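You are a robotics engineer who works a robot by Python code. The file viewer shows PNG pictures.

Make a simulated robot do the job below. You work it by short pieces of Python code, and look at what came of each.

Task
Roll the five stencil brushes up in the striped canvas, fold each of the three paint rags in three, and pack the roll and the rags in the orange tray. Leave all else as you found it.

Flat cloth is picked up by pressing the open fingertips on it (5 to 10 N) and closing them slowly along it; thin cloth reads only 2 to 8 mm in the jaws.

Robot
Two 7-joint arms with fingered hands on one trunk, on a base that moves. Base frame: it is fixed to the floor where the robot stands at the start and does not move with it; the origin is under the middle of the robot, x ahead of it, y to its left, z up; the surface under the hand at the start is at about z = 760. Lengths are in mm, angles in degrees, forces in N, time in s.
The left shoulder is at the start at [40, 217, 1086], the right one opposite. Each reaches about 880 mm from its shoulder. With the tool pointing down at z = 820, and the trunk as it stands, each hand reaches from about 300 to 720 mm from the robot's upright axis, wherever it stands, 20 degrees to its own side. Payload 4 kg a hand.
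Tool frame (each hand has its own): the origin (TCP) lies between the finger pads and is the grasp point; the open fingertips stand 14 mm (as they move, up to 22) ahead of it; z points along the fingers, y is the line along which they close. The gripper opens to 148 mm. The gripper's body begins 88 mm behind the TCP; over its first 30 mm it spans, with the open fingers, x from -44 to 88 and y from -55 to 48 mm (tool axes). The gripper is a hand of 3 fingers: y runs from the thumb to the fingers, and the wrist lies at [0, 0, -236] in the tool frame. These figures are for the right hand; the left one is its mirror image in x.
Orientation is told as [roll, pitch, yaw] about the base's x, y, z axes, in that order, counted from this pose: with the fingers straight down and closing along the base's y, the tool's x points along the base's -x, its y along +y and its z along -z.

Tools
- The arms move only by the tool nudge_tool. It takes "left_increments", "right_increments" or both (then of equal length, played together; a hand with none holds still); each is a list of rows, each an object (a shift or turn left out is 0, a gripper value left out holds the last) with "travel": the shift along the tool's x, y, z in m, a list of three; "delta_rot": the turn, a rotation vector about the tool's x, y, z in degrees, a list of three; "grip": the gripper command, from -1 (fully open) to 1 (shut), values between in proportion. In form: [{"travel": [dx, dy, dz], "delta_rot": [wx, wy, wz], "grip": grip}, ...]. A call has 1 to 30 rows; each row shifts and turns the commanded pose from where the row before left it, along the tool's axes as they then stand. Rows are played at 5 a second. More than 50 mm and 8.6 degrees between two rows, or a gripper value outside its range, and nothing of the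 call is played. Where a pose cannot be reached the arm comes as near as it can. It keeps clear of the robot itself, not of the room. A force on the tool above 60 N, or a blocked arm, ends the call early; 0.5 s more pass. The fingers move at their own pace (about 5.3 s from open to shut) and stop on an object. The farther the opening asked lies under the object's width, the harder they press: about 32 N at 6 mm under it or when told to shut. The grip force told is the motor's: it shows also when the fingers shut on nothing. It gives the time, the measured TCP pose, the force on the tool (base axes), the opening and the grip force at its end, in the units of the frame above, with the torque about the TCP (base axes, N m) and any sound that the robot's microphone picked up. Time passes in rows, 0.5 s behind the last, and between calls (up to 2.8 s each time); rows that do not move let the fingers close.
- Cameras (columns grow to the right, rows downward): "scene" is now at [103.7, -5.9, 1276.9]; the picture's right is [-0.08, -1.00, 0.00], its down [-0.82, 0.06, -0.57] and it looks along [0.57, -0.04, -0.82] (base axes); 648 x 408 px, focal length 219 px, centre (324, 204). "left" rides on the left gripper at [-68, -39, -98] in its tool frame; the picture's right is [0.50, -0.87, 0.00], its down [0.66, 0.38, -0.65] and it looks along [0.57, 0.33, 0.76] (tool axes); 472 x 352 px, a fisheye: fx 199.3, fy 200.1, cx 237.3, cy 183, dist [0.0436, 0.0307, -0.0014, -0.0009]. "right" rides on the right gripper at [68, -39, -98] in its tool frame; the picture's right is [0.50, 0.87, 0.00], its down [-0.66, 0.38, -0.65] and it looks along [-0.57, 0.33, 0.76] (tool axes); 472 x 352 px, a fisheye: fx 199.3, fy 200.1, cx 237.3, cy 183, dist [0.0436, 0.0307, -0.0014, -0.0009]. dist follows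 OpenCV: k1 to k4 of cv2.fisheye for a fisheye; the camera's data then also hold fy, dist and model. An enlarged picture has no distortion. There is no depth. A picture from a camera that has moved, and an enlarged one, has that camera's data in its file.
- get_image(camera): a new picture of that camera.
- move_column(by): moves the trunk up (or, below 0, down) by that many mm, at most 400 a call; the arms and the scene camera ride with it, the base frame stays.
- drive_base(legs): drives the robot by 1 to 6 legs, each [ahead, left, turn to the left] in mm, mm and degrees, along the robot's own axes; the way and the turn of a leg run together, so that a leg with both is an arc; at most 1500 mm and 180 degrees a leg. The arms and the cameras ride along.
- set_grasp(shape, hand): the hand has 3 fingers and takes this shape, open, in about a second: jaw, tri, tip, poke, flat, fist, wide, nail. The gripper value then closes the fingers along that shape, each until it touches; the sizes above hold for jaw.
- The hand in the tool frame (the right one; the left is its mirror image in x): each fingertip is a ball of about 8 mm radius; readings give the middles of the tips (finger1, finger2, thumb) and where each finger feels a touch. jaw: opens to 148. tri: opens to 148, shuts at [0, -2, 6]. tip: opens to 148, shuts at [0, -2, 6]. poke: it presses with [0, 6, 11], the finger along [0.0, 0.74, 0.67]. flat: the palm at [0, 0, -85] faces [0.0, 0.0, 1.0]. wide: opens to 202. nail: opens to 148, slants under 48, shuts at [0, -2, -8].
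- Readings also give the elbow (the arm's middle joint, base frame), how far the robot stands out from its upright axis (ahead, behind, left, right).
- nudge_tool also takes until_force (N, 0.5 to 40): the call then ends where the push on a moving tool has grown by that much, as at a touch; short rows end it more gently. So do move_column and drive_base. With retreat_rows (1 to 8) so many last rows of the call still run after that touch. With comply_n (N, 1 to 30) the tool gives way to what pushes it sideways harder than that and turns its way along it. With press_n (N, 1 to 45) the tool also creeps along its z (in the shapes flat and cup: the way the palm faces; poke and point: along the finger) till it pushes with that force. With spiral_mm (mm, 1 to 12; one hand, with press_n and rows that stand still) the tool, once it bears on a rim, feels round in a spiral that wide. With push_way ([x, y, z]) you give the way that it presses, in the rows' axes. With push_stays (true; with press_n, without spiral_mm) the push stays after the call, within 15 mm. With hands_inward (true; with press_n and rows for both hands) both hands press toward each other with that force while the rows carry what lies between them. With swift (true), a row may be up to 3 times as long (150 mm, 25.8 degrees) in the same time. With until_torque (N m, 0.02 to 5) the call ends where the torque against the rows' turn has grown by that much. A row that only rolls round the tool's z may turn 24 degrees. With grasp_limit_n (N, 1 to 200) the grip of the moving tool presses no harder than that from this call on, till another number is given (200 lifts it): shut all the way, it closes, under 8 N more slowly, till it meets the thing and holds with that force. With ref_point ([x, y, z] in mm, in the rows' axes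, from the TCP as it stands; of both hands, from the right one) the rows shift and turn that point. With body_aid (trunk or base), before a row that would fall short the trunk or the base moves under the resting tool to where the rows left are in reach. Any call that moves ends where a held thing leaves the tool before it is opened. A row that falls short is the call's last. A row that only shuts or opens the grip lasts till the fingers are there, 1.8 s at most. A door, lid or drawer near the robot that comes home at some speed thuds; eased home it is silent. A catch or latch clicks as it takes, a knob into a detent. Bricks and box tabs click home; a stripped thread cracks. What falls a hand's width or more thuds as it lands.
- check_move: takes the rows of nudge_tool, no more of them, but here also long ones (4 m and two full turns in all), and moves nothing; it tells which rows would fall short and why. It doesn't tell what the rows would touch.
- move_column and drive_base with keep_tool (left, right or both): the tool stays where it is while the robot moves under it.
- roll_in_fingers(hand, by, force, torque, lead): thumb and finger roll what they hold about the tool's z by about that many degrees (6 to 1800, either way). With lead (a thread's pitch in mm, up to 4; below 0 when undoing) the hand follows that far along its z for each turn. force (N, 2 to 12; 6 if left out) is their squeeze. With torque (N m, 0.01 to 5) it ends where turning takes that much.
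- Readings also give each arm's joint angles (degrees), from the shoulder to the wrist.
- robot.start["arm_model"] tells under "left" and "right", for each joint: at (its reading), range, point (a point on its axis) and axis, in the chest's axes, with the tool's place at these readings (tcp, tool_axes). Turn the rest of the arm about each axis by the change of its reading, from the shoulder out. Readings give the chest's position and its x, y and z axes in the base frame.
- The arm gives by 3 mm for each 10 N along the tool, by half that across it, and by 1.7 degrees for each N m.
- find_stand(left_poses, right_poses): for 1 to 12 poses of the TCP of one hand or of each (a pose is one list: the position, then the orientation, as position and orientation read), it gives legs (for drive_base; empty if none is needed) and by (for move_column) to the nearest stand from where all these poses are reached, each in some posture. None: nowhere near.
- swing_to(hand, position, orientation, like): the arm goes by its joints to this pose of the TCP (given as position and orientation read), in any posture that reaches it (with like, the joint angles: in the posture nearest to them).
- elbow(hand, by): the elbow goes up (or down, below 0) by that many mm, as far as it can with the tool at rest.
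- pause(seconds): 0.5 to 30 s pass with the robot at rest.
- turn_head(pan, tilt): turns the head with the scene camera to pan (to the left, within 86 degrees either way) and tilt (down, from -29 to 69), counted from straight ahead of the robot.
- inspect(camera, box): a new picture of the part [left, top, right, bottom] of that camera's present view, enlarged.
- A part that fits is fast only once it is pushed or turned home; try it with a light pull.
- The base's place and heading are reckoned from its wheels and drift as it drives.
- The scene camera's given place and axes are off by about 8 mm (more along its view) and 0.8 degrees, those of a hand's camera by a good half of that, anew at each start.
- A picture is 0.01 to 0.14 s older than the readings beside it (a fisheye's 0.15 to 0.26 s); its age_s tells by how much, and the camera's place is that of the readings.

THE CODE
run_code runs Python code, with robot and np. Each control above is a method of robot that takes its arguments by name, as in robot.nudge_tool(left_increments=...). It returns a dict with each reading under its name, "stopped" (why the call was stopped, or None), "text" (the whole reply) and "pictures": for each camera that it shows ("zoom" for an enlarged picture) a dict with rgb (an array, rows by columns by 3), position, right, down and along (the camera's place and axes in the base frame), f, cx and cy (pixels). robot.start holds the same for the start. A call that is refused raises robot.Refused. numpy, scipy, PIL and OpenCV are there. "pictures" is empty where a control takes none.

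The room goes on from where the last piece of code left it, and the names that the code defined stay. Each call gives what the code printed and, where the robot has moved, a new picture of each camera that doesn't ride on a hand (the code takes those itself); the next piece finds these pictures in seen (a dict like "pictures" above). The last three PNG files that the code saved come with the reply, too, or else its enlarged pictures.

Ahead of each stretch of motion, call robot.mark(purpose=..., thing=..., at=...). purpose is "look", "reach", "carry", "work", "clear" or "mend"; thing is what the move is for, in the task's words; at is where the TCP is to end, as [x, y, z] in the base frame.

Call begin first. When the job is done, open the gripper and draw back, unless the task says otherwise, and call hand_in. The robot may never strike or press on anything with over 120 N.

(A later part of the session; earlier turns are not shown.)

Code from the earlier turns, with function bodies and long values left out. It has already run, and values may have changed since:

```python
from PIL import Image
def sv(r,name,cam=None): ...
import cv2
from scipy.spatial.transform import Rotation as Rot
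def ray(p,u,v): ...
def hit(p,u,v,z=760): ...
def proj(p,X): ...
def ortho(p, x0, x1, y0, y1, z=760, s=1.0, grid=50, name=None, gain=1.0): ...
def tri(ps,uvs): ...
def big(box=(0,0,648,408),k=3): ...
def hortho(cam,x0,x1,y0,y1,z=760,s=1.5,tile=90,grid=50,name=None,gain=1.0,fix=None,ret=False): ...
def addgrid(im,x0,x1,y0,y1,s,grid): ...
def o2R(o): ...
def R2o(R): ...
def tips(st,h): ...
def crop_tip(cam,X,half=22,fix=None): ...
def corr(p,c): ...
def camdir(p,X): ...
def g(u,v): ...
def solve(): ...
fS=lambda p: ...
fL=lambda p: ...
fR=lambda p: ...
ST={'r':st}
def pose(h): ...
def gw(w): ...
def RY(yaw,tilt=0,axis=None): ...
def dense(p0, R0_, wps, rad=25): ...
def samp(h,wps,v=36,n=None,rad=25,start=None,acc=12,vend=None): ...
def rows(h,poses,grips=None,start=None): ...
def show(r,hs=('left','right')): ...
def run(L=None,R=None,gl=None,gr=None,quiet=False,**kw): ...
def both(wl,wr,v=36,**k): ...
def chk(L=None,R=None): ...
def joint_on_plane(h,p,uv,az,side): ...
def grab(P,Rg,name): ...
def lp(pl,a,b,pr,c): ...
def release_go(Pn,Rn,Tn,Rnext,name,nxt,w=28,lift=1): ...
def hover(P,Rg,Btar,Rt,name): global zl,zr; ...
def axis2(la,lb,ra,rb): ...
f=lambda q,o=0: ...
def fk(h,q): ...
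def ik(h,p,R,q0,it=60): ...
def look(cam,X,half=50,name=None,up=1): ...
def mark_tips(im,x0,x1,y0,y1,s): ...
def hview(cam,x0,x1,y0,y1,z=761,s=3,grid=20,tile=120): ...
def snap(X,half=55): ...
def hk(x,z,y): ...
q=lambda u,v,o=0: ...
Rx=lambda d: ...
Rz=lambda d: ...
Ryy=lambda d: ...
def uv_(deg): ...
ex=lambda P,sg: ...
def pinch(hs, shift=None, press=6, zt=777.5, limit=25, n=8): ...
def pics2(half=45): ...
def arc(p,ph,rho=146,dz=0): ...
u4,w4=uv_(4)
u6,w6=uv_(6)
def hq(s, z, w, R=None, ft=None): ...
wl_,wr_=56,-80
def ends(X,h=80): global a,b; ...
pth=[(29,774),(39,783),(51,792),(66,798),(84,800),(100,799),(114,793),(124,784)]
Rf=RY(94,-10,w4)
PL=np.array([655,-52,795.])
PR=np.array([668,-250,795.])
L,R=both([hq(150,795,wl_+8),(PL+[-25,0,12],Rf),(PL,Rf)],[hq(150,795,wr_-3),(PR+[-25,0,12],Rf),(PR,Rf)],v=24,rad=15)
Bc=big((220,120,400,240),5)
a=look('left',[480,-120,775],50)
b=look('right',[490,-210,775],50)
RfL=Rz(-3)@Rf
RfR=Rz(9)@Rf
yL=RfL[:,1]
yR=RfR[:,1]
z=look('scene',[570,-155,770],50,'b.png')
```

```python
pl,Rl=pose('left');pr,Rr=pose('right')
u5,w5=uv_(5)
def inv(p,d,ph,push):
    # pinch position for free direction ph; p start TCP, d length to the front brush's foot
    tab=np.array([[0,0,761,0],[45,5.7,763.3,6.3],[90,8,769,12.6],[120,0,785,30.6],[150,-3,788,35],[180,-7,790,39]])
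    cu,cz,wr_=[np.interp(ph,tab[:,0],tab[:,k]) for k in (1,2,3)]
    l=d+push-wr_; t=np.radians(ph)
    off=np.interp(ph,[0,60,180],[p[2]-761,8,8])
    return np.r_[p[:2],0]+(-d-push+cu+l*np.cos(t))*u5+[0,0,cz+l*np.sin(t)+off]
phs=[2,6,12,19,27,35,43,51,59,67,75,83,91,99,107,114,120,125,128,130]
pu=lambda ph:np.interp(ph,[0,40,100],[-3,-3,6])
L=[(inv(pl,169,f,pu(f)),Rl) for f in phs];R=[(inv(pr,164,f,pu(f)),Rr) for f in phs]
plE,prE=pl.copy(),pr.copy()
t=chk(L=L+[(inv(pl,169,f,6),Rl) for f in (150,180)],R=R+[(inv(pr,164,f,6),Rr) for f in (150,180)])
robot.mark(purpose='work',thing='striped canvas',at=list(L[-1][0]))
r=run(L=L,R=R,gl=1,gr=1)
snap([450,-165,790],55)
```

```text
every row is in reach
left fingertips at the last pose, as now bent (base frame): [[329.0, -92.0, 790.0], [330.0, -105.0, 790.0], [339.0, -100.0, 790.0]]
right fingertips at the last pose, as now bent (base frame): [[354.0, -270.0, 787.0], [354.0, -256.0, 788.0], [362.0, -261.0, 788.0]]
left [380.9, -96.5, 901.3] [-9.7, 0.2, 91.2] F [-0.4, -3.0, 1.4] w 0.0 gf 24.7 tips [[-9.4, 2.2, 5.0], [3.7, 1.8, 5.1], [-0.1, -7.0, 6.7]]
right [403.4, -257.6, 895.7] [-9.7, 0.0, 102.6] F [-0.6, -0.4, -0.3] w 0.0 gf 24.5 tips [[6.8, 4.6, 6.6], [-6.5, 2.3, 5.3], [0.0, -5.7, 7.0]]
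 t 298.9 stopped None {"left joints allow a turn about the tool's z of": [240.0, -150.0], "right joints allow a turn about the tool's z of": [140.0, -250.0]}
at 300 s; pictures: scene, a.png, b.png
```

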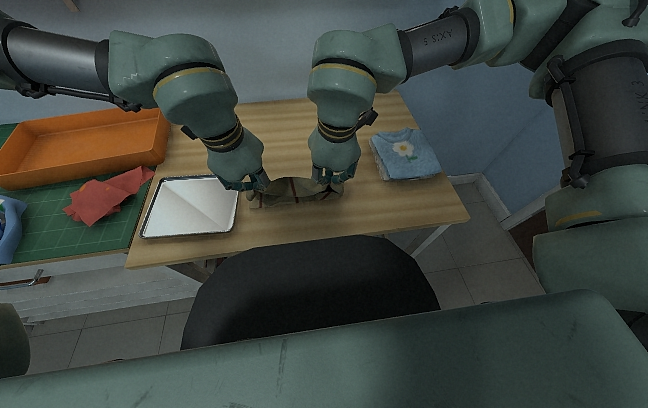

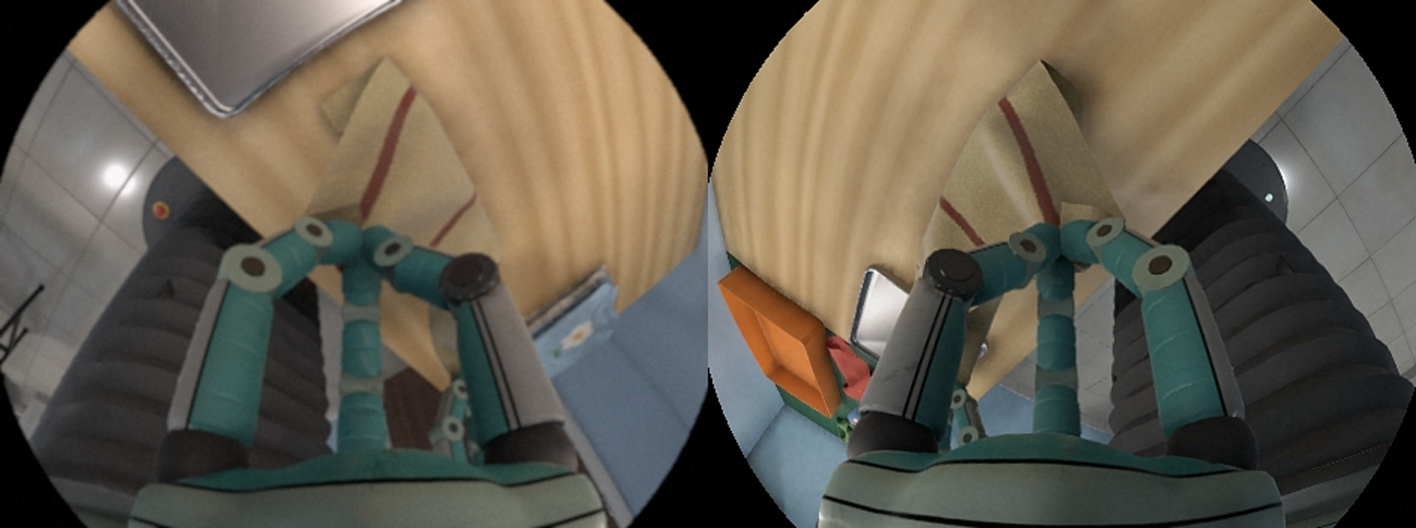

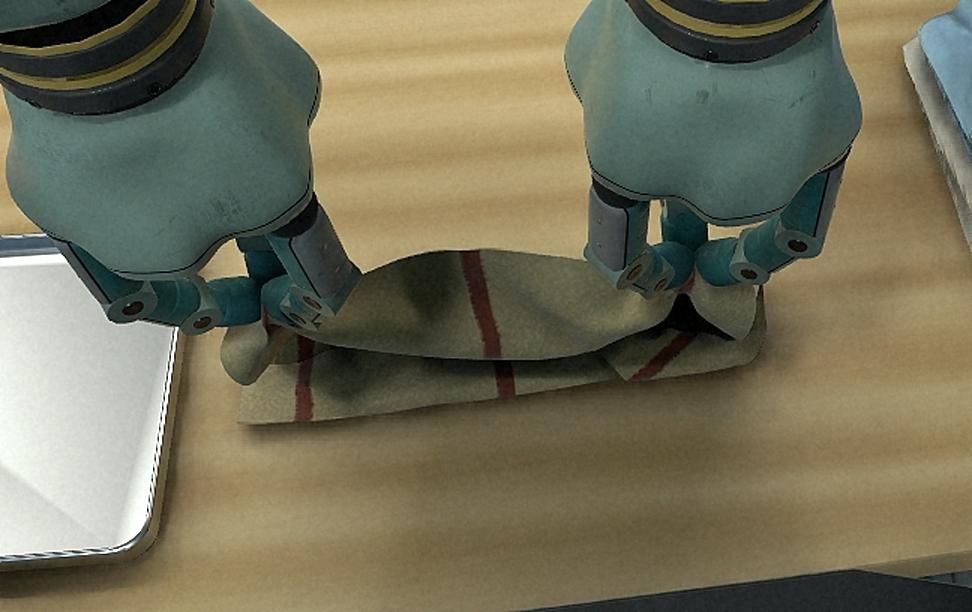

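```python
phs=[133,138,144,151,158,165,171,176,180]
L=[(inv(plE,169,f,4)-2*w5,Rl) for f in phs];R=[(inv(prE,164,f,4)+2*w5,Rr) for f in phs]
L+=[(L[-1][0]+k*np.array([3,0,-16]),Rl) for k in (0.5,0.85,1)];R+=[(R[-1][0]+k*np.array([3,0,-17]),Rr) for k in (0.5,0.85,1)]
robot.mark(purpose='work',thing='striped canvas',at=list(L[-1][0]))
r=run(L=L,R=R,gl=1,gr=1)
snap([430,-165,775],55)
```

```text
left [339.0, -102.4, 781.6] [-10.1, 0.2, 91.2] F [0.0, -0.1, -0.4] w 0.0 gf 25.3 tips [[-8.8, 1.3, 5.4], [3.7, 1.8, 5.1], [0.7, -5.8, 7.3]]
right [363.5, -258.5, 781.0] [-10.2, -0.3, 102.6] F [0.3, 0.2, 0.0] w 0.0 gf 24.9 tips [[6.8, 4.6, 6.6], [-6.5, 2.3, 5.3], [0.0, -5.7, 7.0]]
 t 302.4 stopped None {"left joints allow a turn about the tool's z of": [290.0, -120.0], "right joints allow a turn about the tool's z of": [120.0, -290.0]}
at 305 s; pictures: scene, a.png, b.png
```

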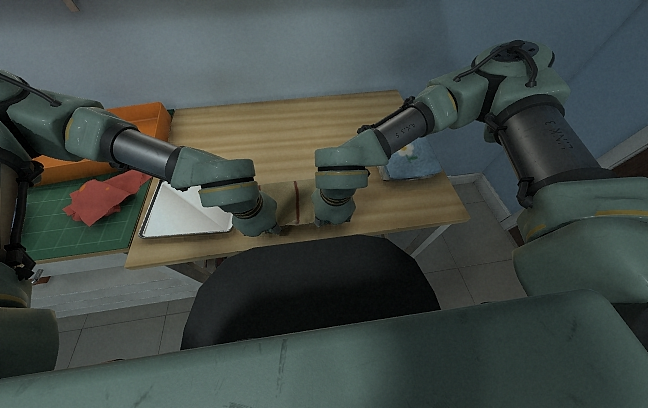

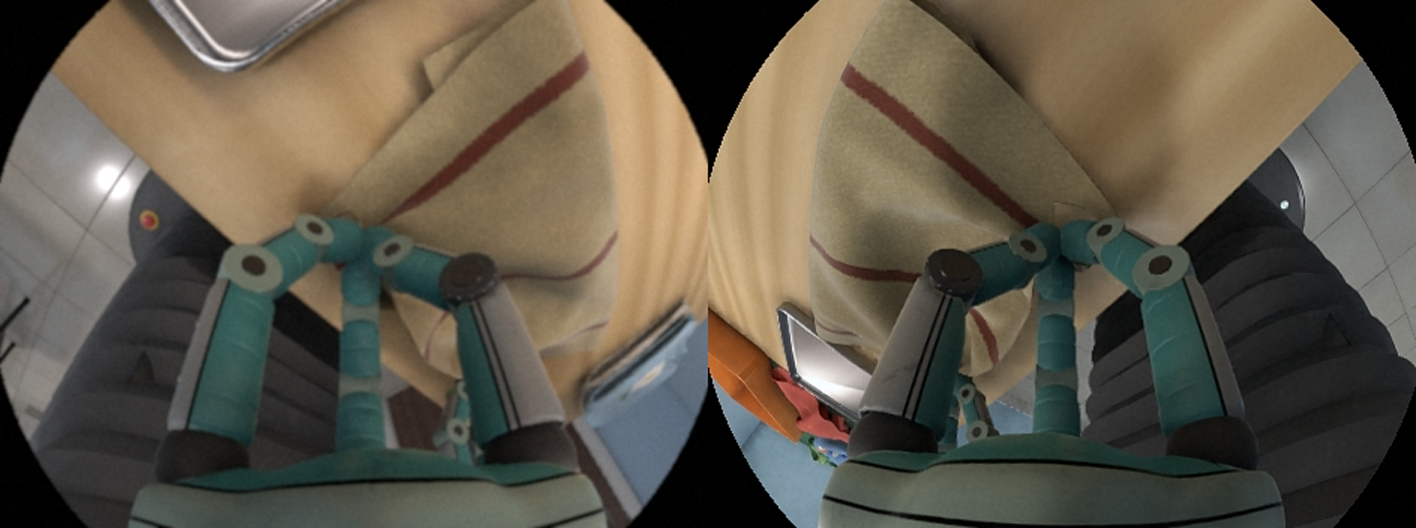

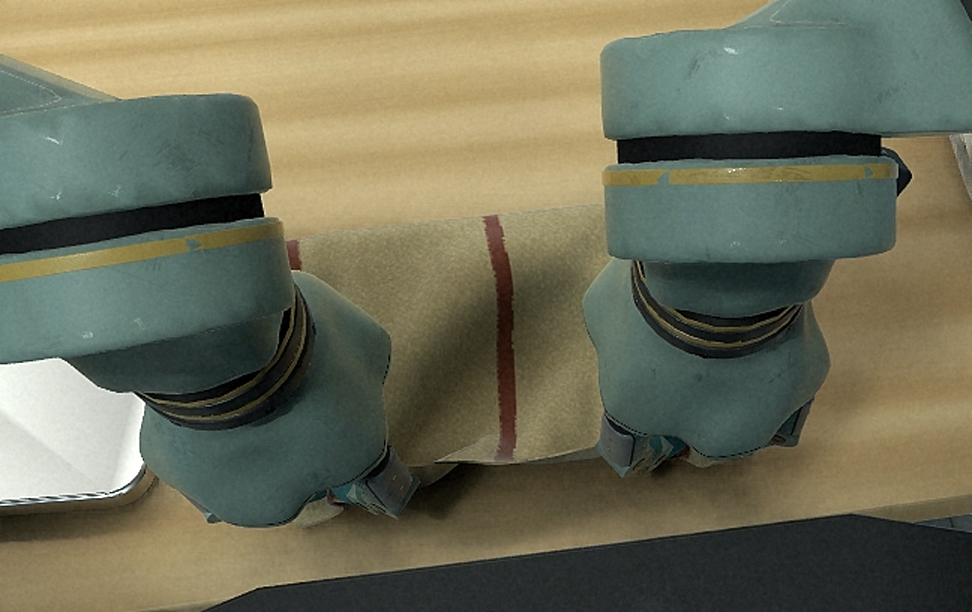

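```python
pl,Rl=pose('left');pr,Rr=pose('right')
robot.mark(purpose='clear',thing='striped canvas',at=[440,-30,850])
L=[(pl+i*2.4*w5+[0,0,-min(i,2)],Rl) for i in range(1,7)];R=[(pr-i*2.4*w5+[0,0,-min(i,2)],Rr) for i in range(1,7)]
L+=samp('left',[(L[-1][0]+[0,5,40],Rl),([435,-20,850],RY(96))],n=10,start=L[-1],v=20);R+=samp('right',[(R[-1][0]+[0,-5,40],Rr),([465,-300,850],RY(96))],n=10,start=R[-1],v=20)
r=run(L=L,R=R,gl=gw(50),gr=gw(50))
snap([440,-165,775],50)
```

```text
left [434.5, -19.9, 850.8] [-0.1, -0.2, 95.8] F [-0.1, -0.6, -0.4] w 52.0 gf 0.1 tips [[-29.0, 16.9, 5.8], [28.7, 17.1, 6.2], [0.0, -33.6, 5.7]]
right [464.9, -298.9, 850.6] [0.1, 0.0, 96.1] F [-0.9, 0.0, -0.7] w 49.6 gf 0.0 tips [[27.6, 15.8, 6.0], [-28.4, 15.4, 6.1], [0.0, -32.6, 6.2]]
 t 309.1 stopped None {"left joints allow a turn about the tool's z of": [210.0, -160.0], "right joints allow a turn about the tool's z of": [150.0, -220.0]}
at 309 s; pictures: scene, a.png, b.png
```

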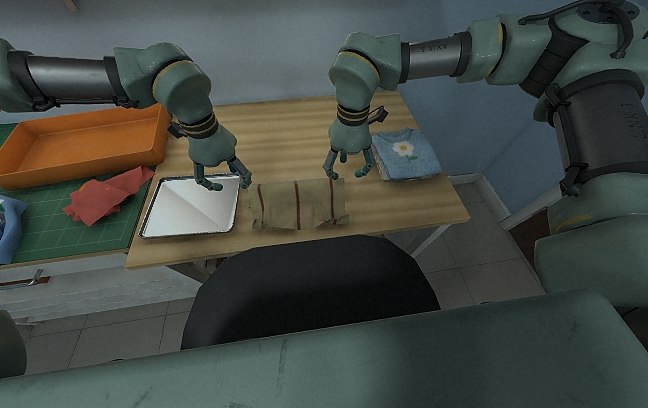

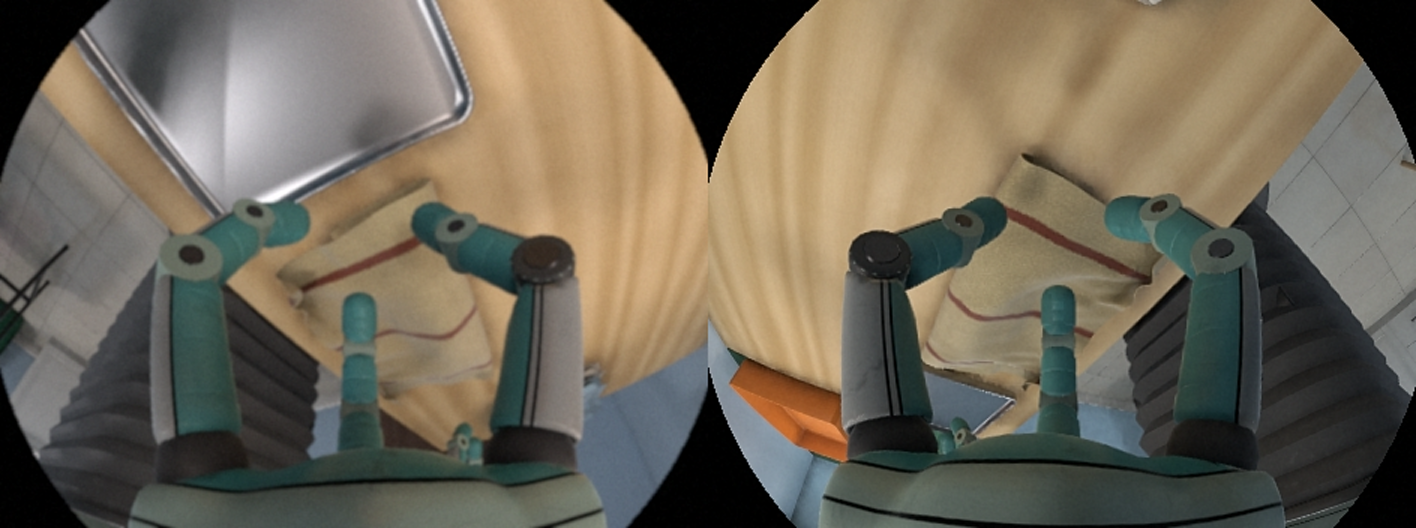

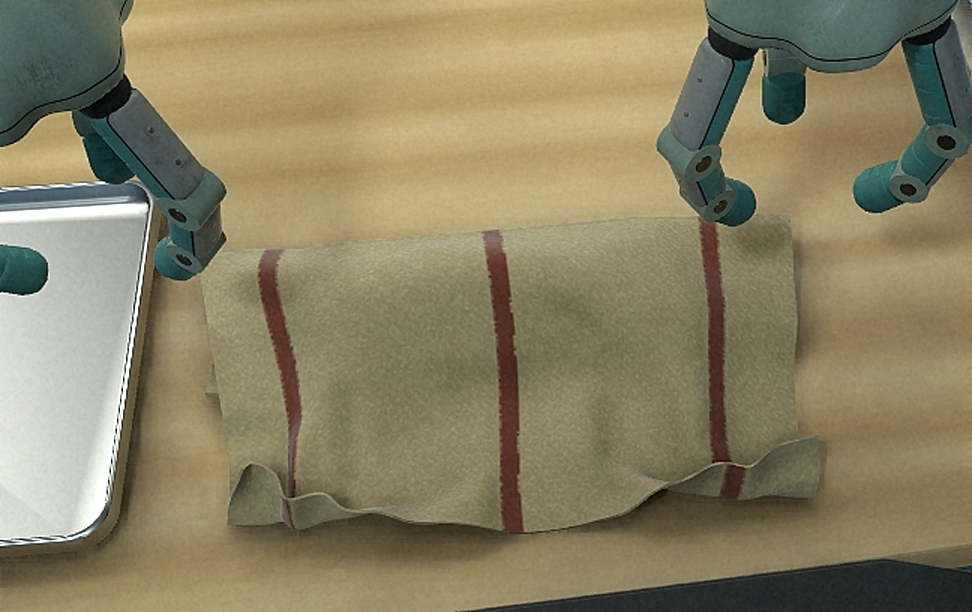

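```python
zs=look('scene',[440,-165,775],50)
for n,uv in [('front mid',(492,230)),('front s1',(271,250)),('front s3',(709,222))]:
    print(n,[hit(zs,uv[0]/1.5,uv[1]/1.5,zz).round() for zz in (775,785)])
print('tail',hit(zs,513/1.5,532/1.5,763).round(),'inner fold L',hit(zs,207/1.5,393/1.5,763).round())
a=look('left',[440,-120,775],70); b=look('right',[455,-215,775],70)
Image.fromarray(cv2.resize(np.hstack([a['rgb'],b['rgb']]),None,fx=1.5,fy=1.5,interpolation=cv2.INTER_CUBIC)).save('a.png')
# height profile of the middle stripe from both hand cameras
def redmask(p):
    im=p['rgb'].astype(float); return cv2.GaussianBlur(((im[...,0]>1.55*im[...,1])&(im[...,0]>40)).astype(np.float32),(0,0),2)
ms=[(p,redmask(p)) for p in (a,b,zs)]
for x in range(370,510,10):
    Y,Z=np.meshgrid(np.arange(-180,-150,0.5),np.arange(760,810,0.5)); X=np.stack([np.full(Y.size,x),Y.ravel(),Z.ravel()],1); sc=np.zeros(len(X))
    for p,m in ms:
        uv=proj(p,X).astype(np.float32); sc+=cv2.remap(m,uv[:,0][None],uv[:,1][None],cv2.INTER_LINEAR)[0]
    k=sc>sc.max()-0.05; print(x,X[k].mean(0).round(1),round(sc.max(),2),end=' | ')
```

```text
front mid [array([ 486., -165.,  775.]), array([ 478., -166.,  785.])]
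front s1 [array([476., -64., 775.]), array([468., -67., 785.])]
front s3 [array([ 490., -265.,  775.]), array([ 482., -265.,  785.])]
tail [ 338. -180.  763.] inner fold L [406. -42. 763.]
370 [ 370.  -178.4  775.7] 1.0 | 380 [ 380.  -178.4  782.3] 0.99 | 390 [ 390.  -177.9  782.9] 0.99 | 400 [ 400.  -175.1  760.2] 1.47 | 410 [ 410.  -176.2  783.2] 1.0 | 420 [ 420.  -175.   785.1] 1.0 | 430 [ 430.  -173.8  785.5] 0.99 | 440 [ 440.  -172.4  784.8] 0.99 | 450 [ 450.  -170.7  781.1] 0.99 | 460 [ 460.  -170.7  788.3] 1.64 | 470 [ 470.  -167.2  766.2] 0.99 | 480 [ 480.  -165.2  760.2] 0.93 | 490 [ 490.  -165.2  784.8] 0.0 | 500 [ 500.  -165.2  784.8] 0.0 |
at 309 s; pictures: a.png
```

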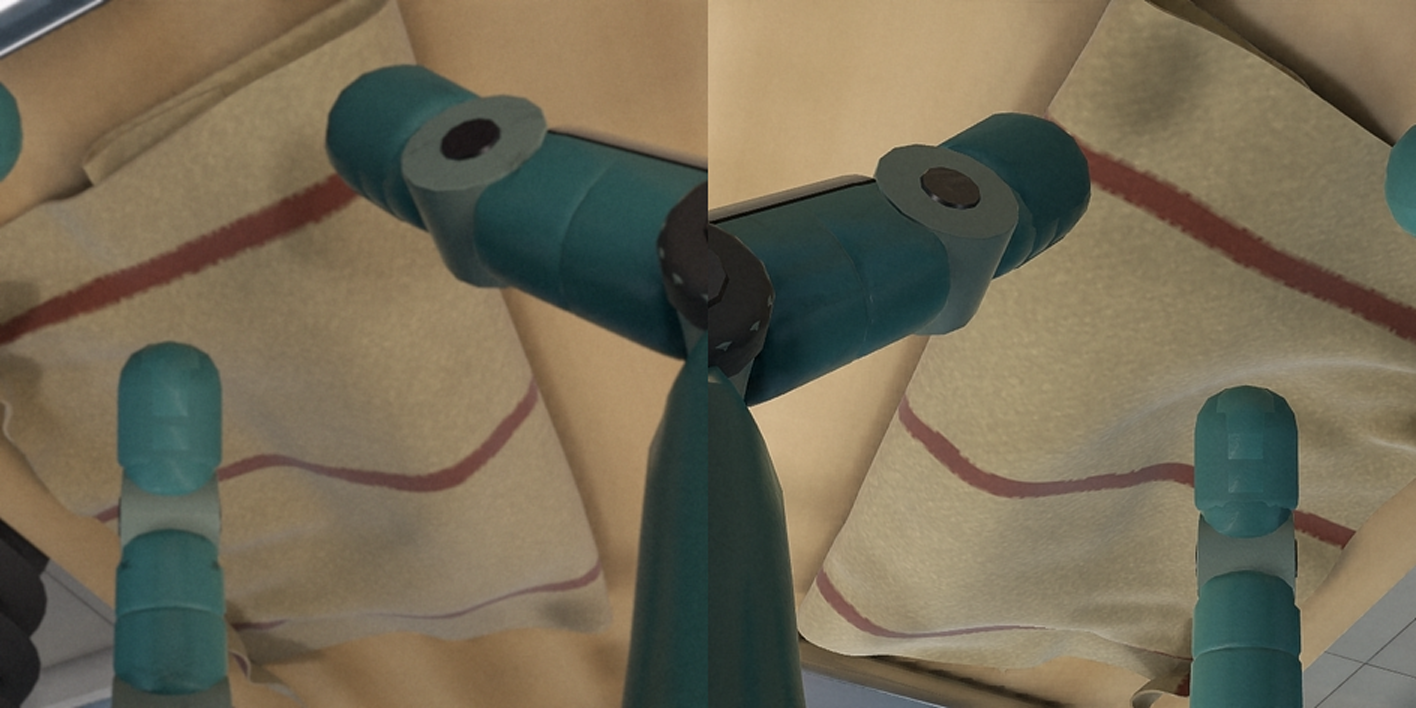

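```python
def onplane(p,uv,P0,n):
    d=ray(p,*uv);o=p['position']; return o+d*(n@(np.array(P0)-o))/(n@d)
n_=np.array([-0.1,1,0]); P0=[478,-166,780]
print([onplane(a,q(*uv),P0,n_).round().tolist() for uv in [(535,390),(480,455),(425,483),(350,472),(275,460),(220,475),(105,515)]])
print([onplane(b,q(*uv,708),P0,n_).round().tolist() for uv in [(903,405),(950,465),(1010,490),(1100,482),(1175,472),(1350,537)]])
```

```text
[[489.0, -165.0, 772.0], [469.0, -167.0, 787.0], [452.0, -169.0, 790.0], [431.0, -171.0, 778.0], [408.0, -173.0, 764.0], [388.0, -175.0, 763.0], [343.0, -179.0, 762.0]]
[[488.0, -165.0, 771.0], [471.0, -167.0, 786.0], [453.0, -168.0, 787.0], [428.0, -171.0, 774.0], [404.0, -173.0, 759.0], [337.0, -180.0, 759.0]]
at 309 s; pictures: none, as the robot has not moved
```

```python
G=np.array([442,-167,777.]); Rg=RY(96)
robot.mark(purpose='reach',thing='canvas roll',at=list(G))
L,R=both([(G+[0,15,62],Rg),(G+[0,0,25],Rg)],[([450,-385,880],RY(96))],v=22,rad=25)
r=run(L=L,R=R,gl=gw(104),gr=gw(50),quiet=True)
r=run(L=samp('left',[(G,Rg)],v=6,acc=3),gl=gw(104),until_force=5)
sv(robot.get_image(camera='left'),'a.png');
```

```text
left [441.7, -167.3, 777.6] [0.1, 0.0, 95.7] F [0.2, 0.4, 0.2] w 101.2 gf 0.1 tips [[-51.8, 30.4, 6.3], [50.7, 30.6, 6.3], [-0.1, -60.1, 6.5]]
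 t 314.2 stopped None {"left joints allow a turn about the tool's z of": [230.0, -140.0]}
at 314 s; pictures: scene, a.png
```

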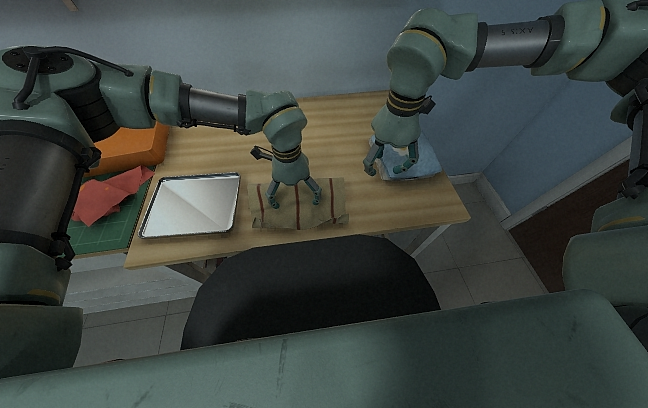

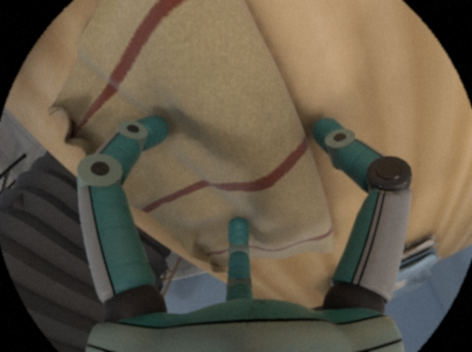

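```python
robot.mark(purpose='reach',thing='canvas roll',at=[449,-166,777])
p=pose('left')[0]
L=[(p+d,Rg) for d in ([1,0,4],[3,0,7],[5,0.3,7],[6.5,0.5,5],[7,0.6,2],[7,0.6,-0.3])]
r=run(L=L,gl=gw(84))
r=robot.nudge_tool(left_increments=[{'grip':gw(76)},{'grip':gw(68)},{'grip':gw(60)},{}],grasp_limit_n=6); ST['r']=r; show(r,['left'])
snap([445,-165,775],45)
```

```text
left [448.5, -166.5, 778.1] [-0.1, 0.0, 96.2] F [-0.5, -1.0, 2.6] w 83.0 gf 0.1 tips [[-42.0, 24.5, 5.1], [42.8, 24.8, 6.5], [-0.3, -49.5, 6.4]]
 t 315.8 stopped None {"left joints allow a turn about the tool's z of": [230.0, -140.0]}
left [448.4, -166.4, 777.9] [-0.1, 0.0, 96.2] F [-0.6, -0.6, 2.7] w 67.2 gf 5.5 tips [[-30.6, 21.6, 5.0], [30.7, 22.3, 5.0], [0.3, -44.7, 6.2]]
 t 317.4 stopped None {'left_mean force': [-0.77, -0.73, 2.77], 'left_touch': [None, None, [0.3, -37.8, 6.8]], 'right_mean force': [-1.2, -0.67, -0.44], "left joints allow a turn about the tool's z of": [230.0, -140.0]}
at 318 s; pictures: scene, a.png, b.png
```

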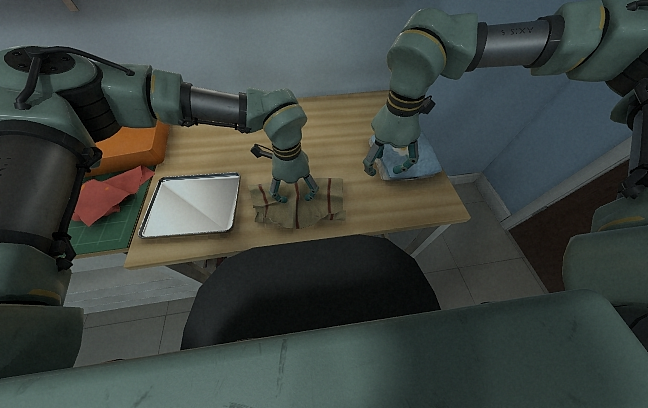

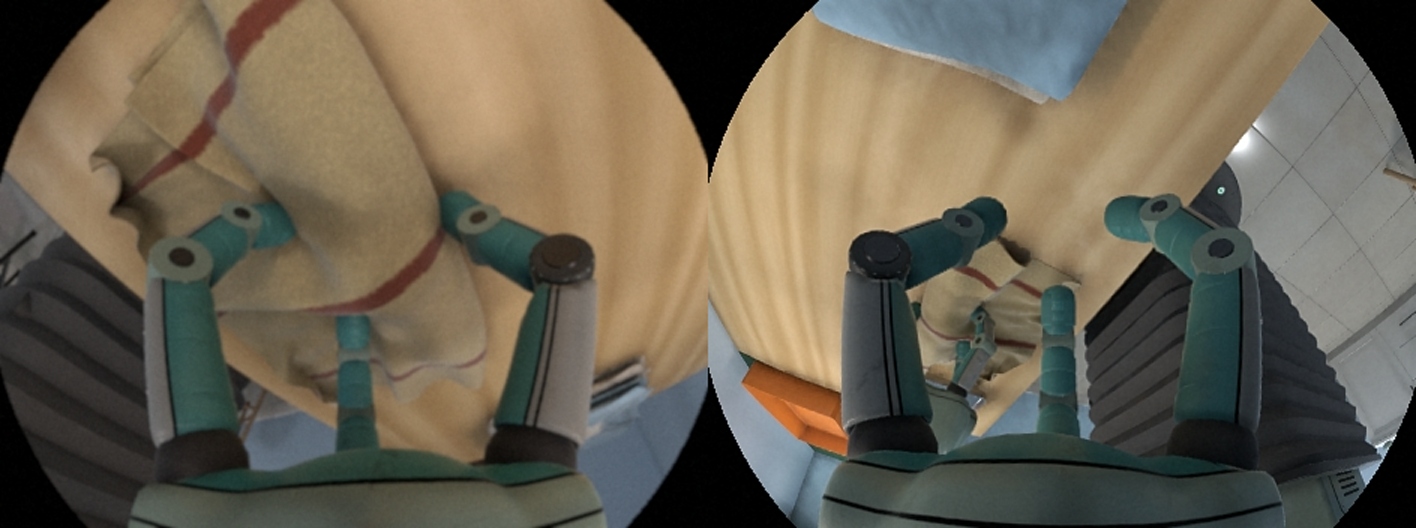

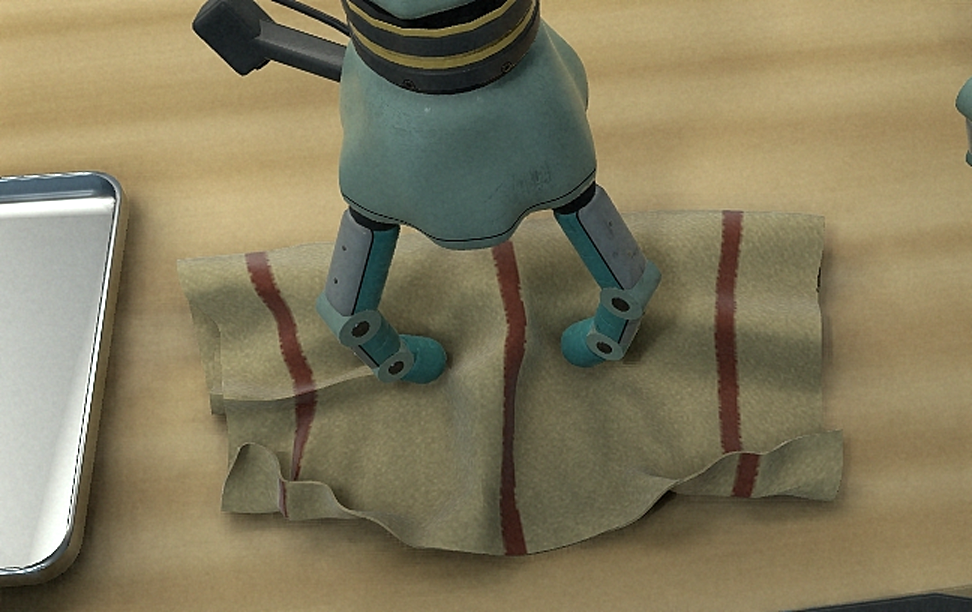

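```python
robot.mark(purpose='work',thing='canvas roll',at=[450,-166,875])
p,Rg=pose('left')
L=[(p+[0,0,dz],Rg) for dz in (2,5,10,17,26)]
r=run(L=L,gl=1,grasp_limit_n=7)
snap([445,-165,790],45)
```

```text
left [448.1, -166.7, 803.1] [-0.2, 0.0, 96.1] F [-0.4, 0.1, -1.5] w 41.0 gf 7.4 tips [[-16.8, 9.9, 3.1], [17.7, 11.1, 2.0], [-0.2, -24.1, 3.1]]
 t 319.3 stopped None {"left joints allow a turn about the tool's z of": [230.0, -140.0]}
at 321 s; pictures: scene, a.png, b.png
```

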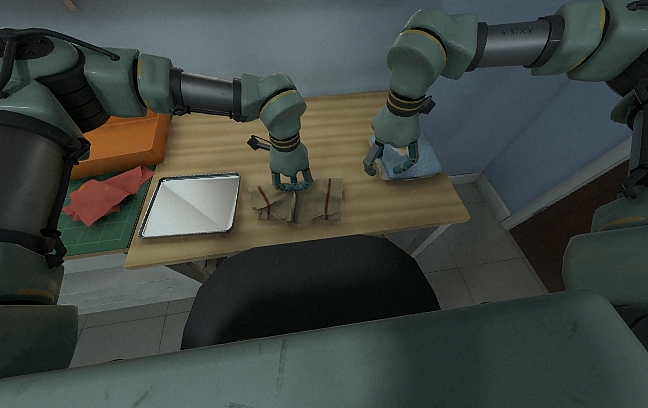

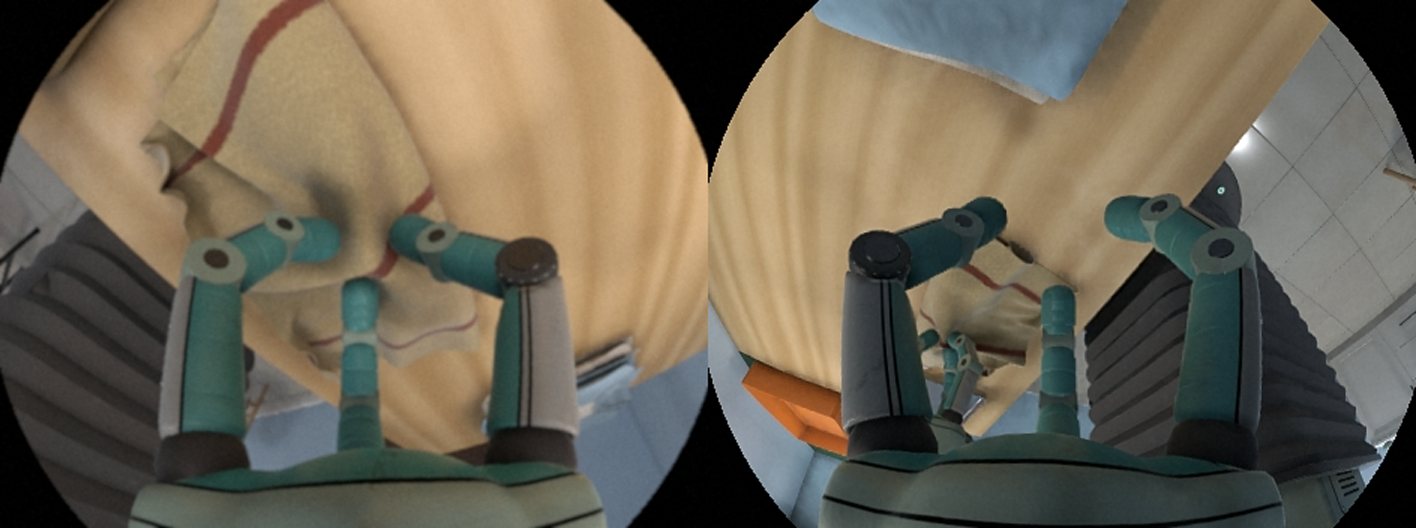

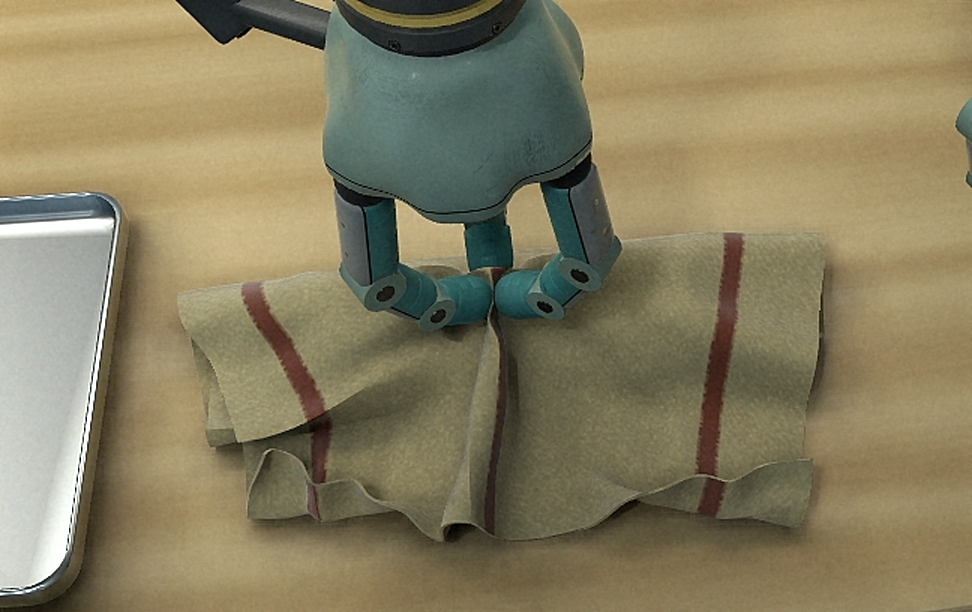

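```python
r=robot.pause(seconds=1); ST['r']=r; show(r,['left'])
a=look('left',[445,-110,778],90); b=look('right',[450,-230,778],42)
Image.fromarray(cv2.resize(np.hstack([a['rgb'],b['rgb']]),None,fx=1.5,fy=1.5,interpolation=cv2.INTER_CUBIC)).save('a.png')
```

```text
left [448.2, -166.6, 803.0] [-0.2, 0.0, 96.2] F [-0.2, -0.8, -1.3] w 13.6 gf 6.6 tips [[-6.7, 3.5, 2.6], [6.9, 3.2, 4.5], [0.5, -11.9, 4.4]]
 t 321.9 stopped None {'left_mean force': [-0.16, -0.35, -1.22], 'right_mean force': [-1.13, -0.67, -0.47]}
at 322 s; pictures: scene, a.png
```

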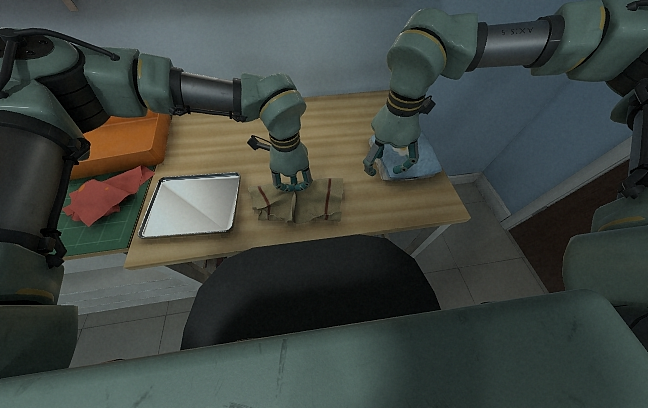

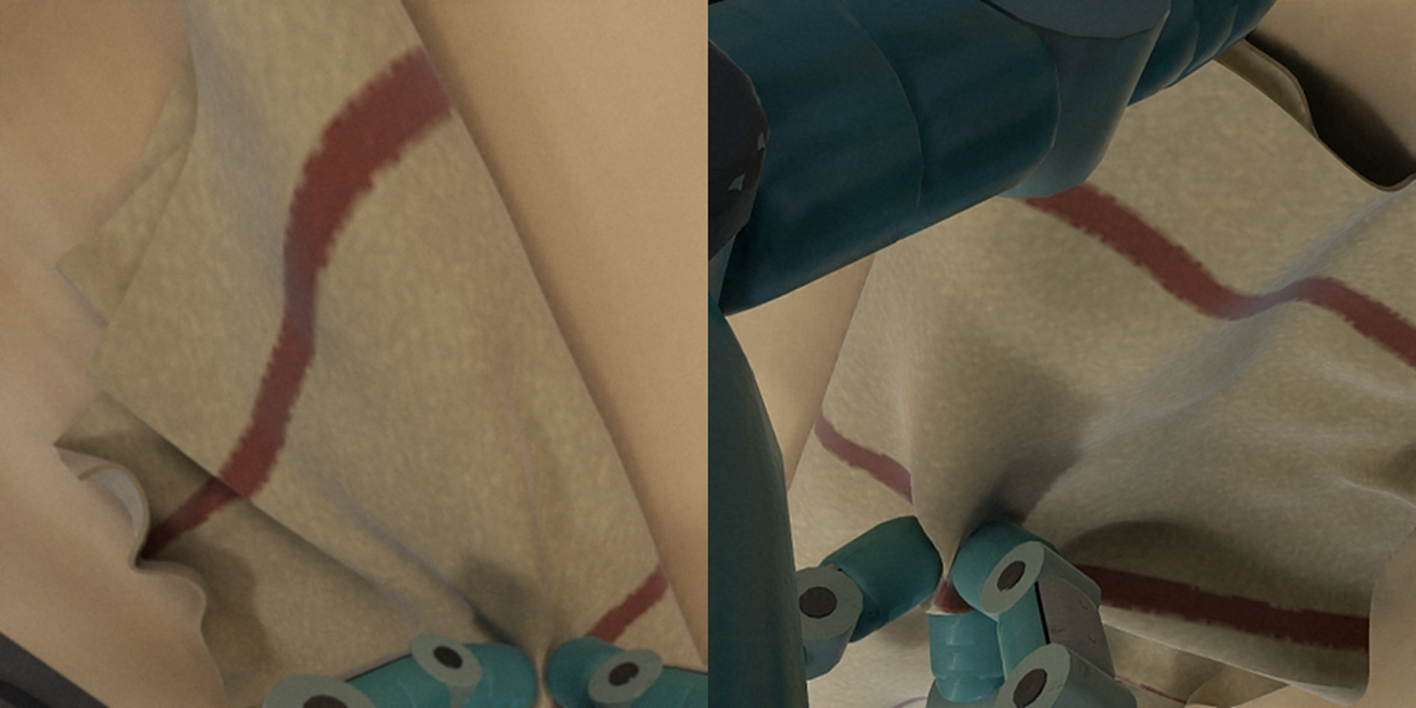

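```python
robot.mark(purpose='mend',thing='canvas roll',at=[445,-60,835])
p,Rg=pose('left')
L=[(p+[0,0,dz],Rg) for dz in (-1,-2,-3,-4,-4,-4,-4,-4,-4,-3)]
RdL=Rotax=Rot.from_rotvec(np.radians(20)*u6).as_matrix()@RY(66); RdR=RY(126)
L+=samp('left',[(p+[0,5,30],Rg),([443,-35,835],RdL)],start=L[-1],v=22,n=11)
R=samp('right',[([462,-312,835],RdR)],n=11,v=22); R=[pose('right')]*10+R
t=chk(L=L,R=R)
r=run(L=L,R=R,gl=gw(80),gr=gw(80))
zs=look('scene',[440,-165,775],50); Image.fromarray(np.clip(cv2.resize(zs['rgb'],None,fx=1.5,fy=1.5,interpolation=cv2.INTER_CUBIC)*1.5,0,255).astype(np.uint8)).save('b.png')
Image.fromarray(np.hstack([hview('left',330,530,-140,30,z=764,s=3),hview('right',330,530,-380,-210,z=764,s=3)])).save('a.png')
```

```text
every row is in reach
left fingertips at the last pose, as now bent (base frame): [[443.0, -27.0, 835.0], [436.0, -39.0, 829.0], [454.0, -38.0, 829.0]]
right fingertips at the last pose, as now bent (base frame): [[466.0, -345.0, 829.0], [433.0, -300.0, 829.0], [489.0, -293.0, 829.0]]
left [443.5, -35.1, 834.7] [10.4, -17.2, 64.4] F [0.1, -2.0, -0.4] w 79.8 gf 0.0 tips [[-41.4, 23.3, 6.5], [41.8, 24.3, 5.1], [-0.4, -48.2, 5.8]]
right [462.0, -313.1, 834.6] [0.0, 0.1, 125.7] F [-0.8, -0.5, 0.0] w 79.6 gf 0.0 tips [[40.8, 24.0, 5.7], [-41.7, 24.0, 5.6], [0.2, -48.6, 6.2]]
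 t 327.8 stopped None {"left joints allow a turn about the tool's z of": [190.0, -180.0], "right joints allow a turn about the tool's z of": [180.0, -200.0]}
at 328 s; pictures: scene, b.png, a.png
```

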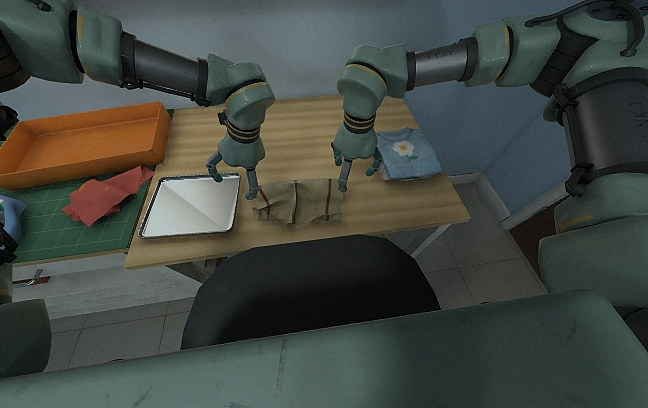

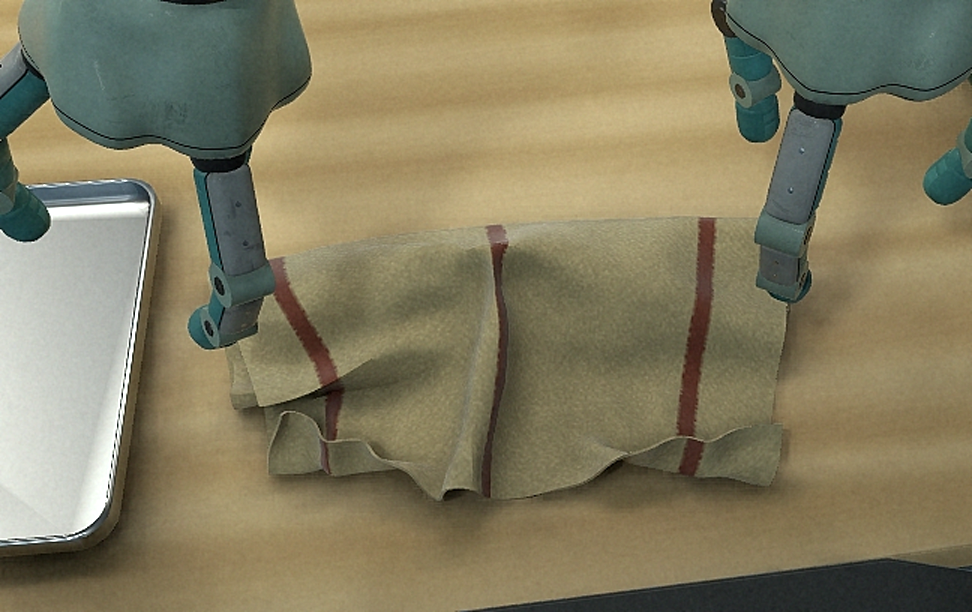

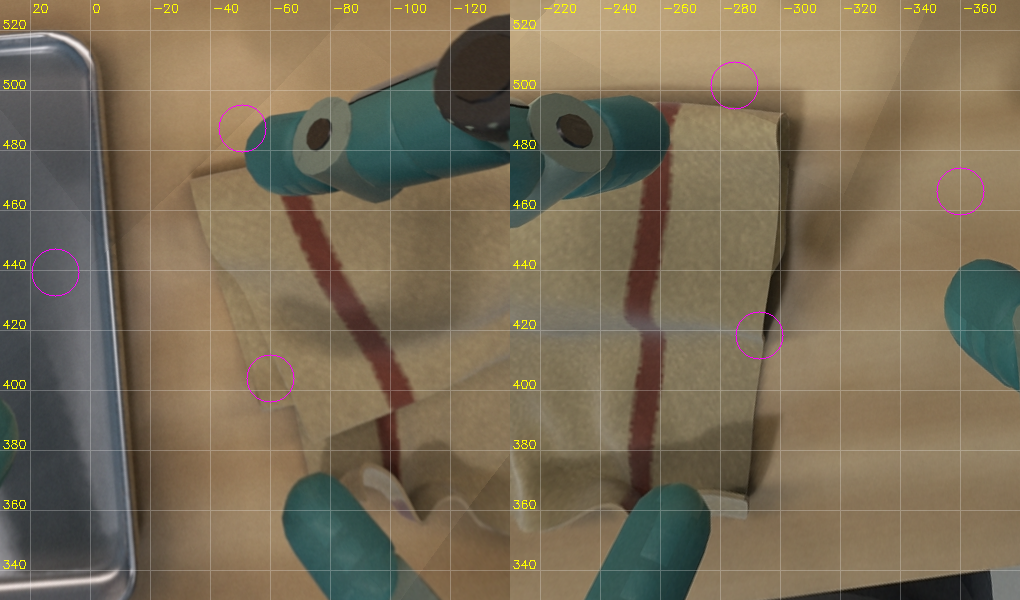

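```python
def tipv(az,r): return np.array([r*np.cos(np.radians(az)),r*np.sin(np.radians(az)),6.])
def ax(v,d): return Rot.from_rotvec(np.radians(d)*np.array(v,float)/np.linalg.norm(v)).as_matrix()
# right: pair = thumb (front) and finger at tool azimuth 150 (rear)
rR=40; RdR=ax(u6,-6)@RY(122)
midR=(tipv(-90,rR)+tipv(150,rR))/2; cR=np.array([467.,-279,0])
rL=34; RdL=ax(u6,18)@RY(68); midL=(tipv(-90,rL)+tipv(30,rL))/2; cL=np.array([449.,-56,0])
Rw=ax(w6,-28)@RdL; tL=tipv(30,rL)
print((RdR@(tipv(-90,rR)-midR)).round(),(RdL@(tipv(-90,rL)-midL)).round(),(Rw@(tipv(-90,rL)-tL)).round())
L,R=both([(np.array([385,-86,805])-Rw@tL,Rw),(np.array([383,-88,776])-Rw@tL,Rw)],[(cR+[0,0,800]-RdR@midR,RdR),(cR+[0,0,777]-RdR@midR,RdR)],v=16,rad=15)
t=chk(L=L+[(np.array([383,-60,769])-Rw@tL,Rw)],R=R+[R[-1]])
if 'short' not in t:
    robot.mark(purpose='mend',thing='canvas roll',at=list(L[-1][0]))
    r=run(L=L,R=R,gl=gw(2*rL-16),gr=gw(2*rR-16),quiet=True)
    L=[(np.array([383,-88,zz])-Rw@tL,Rw) for zz in (773.5,771.5,770.5,770)]+[(np.array([383+0.05*d,-88+d,770])-Rw@tL,Rw) for d in (3,9,16,23,28,30)]
    R=[(cR+[0,0,zz]-RdR@midR,RdR) for zz in (774,772,770.5,769.5)]; R+=[R[-1]]*6
    r=run(L=L,R=R)
    snap([440,-165,775],50)
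```

```text
[35.  1.  0.] [29.  4.  0.] [51.  7. 28.]
every row is in reach
left fingertips at the last pose, as now bent (base frame): [[391.0, 3.0, 800.0], [374.0, -68.0, 761.0], [447.0, -58.0, 801.0]]
right fingertips at the last pose, as now bent (base frame): [[469.0, -346.0, 784.0], [425.0, -276.0, 776.0], [508.0, -273.0, 777.0]]
left [402.1, -41.0, 794.5] [-18.8, -27.2, 77.5] F [-1.4, -0.7, -1.0] w 51.6 gf 0.1 tips [[-28.2, 17.4, 6.3], [30.0, 17.1, 6.8], [0.4, -34.1, 6.1]]
right [467.5, -297.2, 779.0] [2.8, 5.1, 122.4] F [-1.3, -0.1, 4.0] w 63.4 gf 0.0 tips [[34.7, 20.5, 6.4], [-33.4, 20.2, 6.6], [-0.3, -40.8, 5.5]]
 t 333.2 stopped None {"left joints allow a turn about the tool's z of": [260.0, -120.0], "right joints allow a turn about the tool's z of": [170.0, -200.0]}
at 333 s; pictures: scene, a.png, b.png
```

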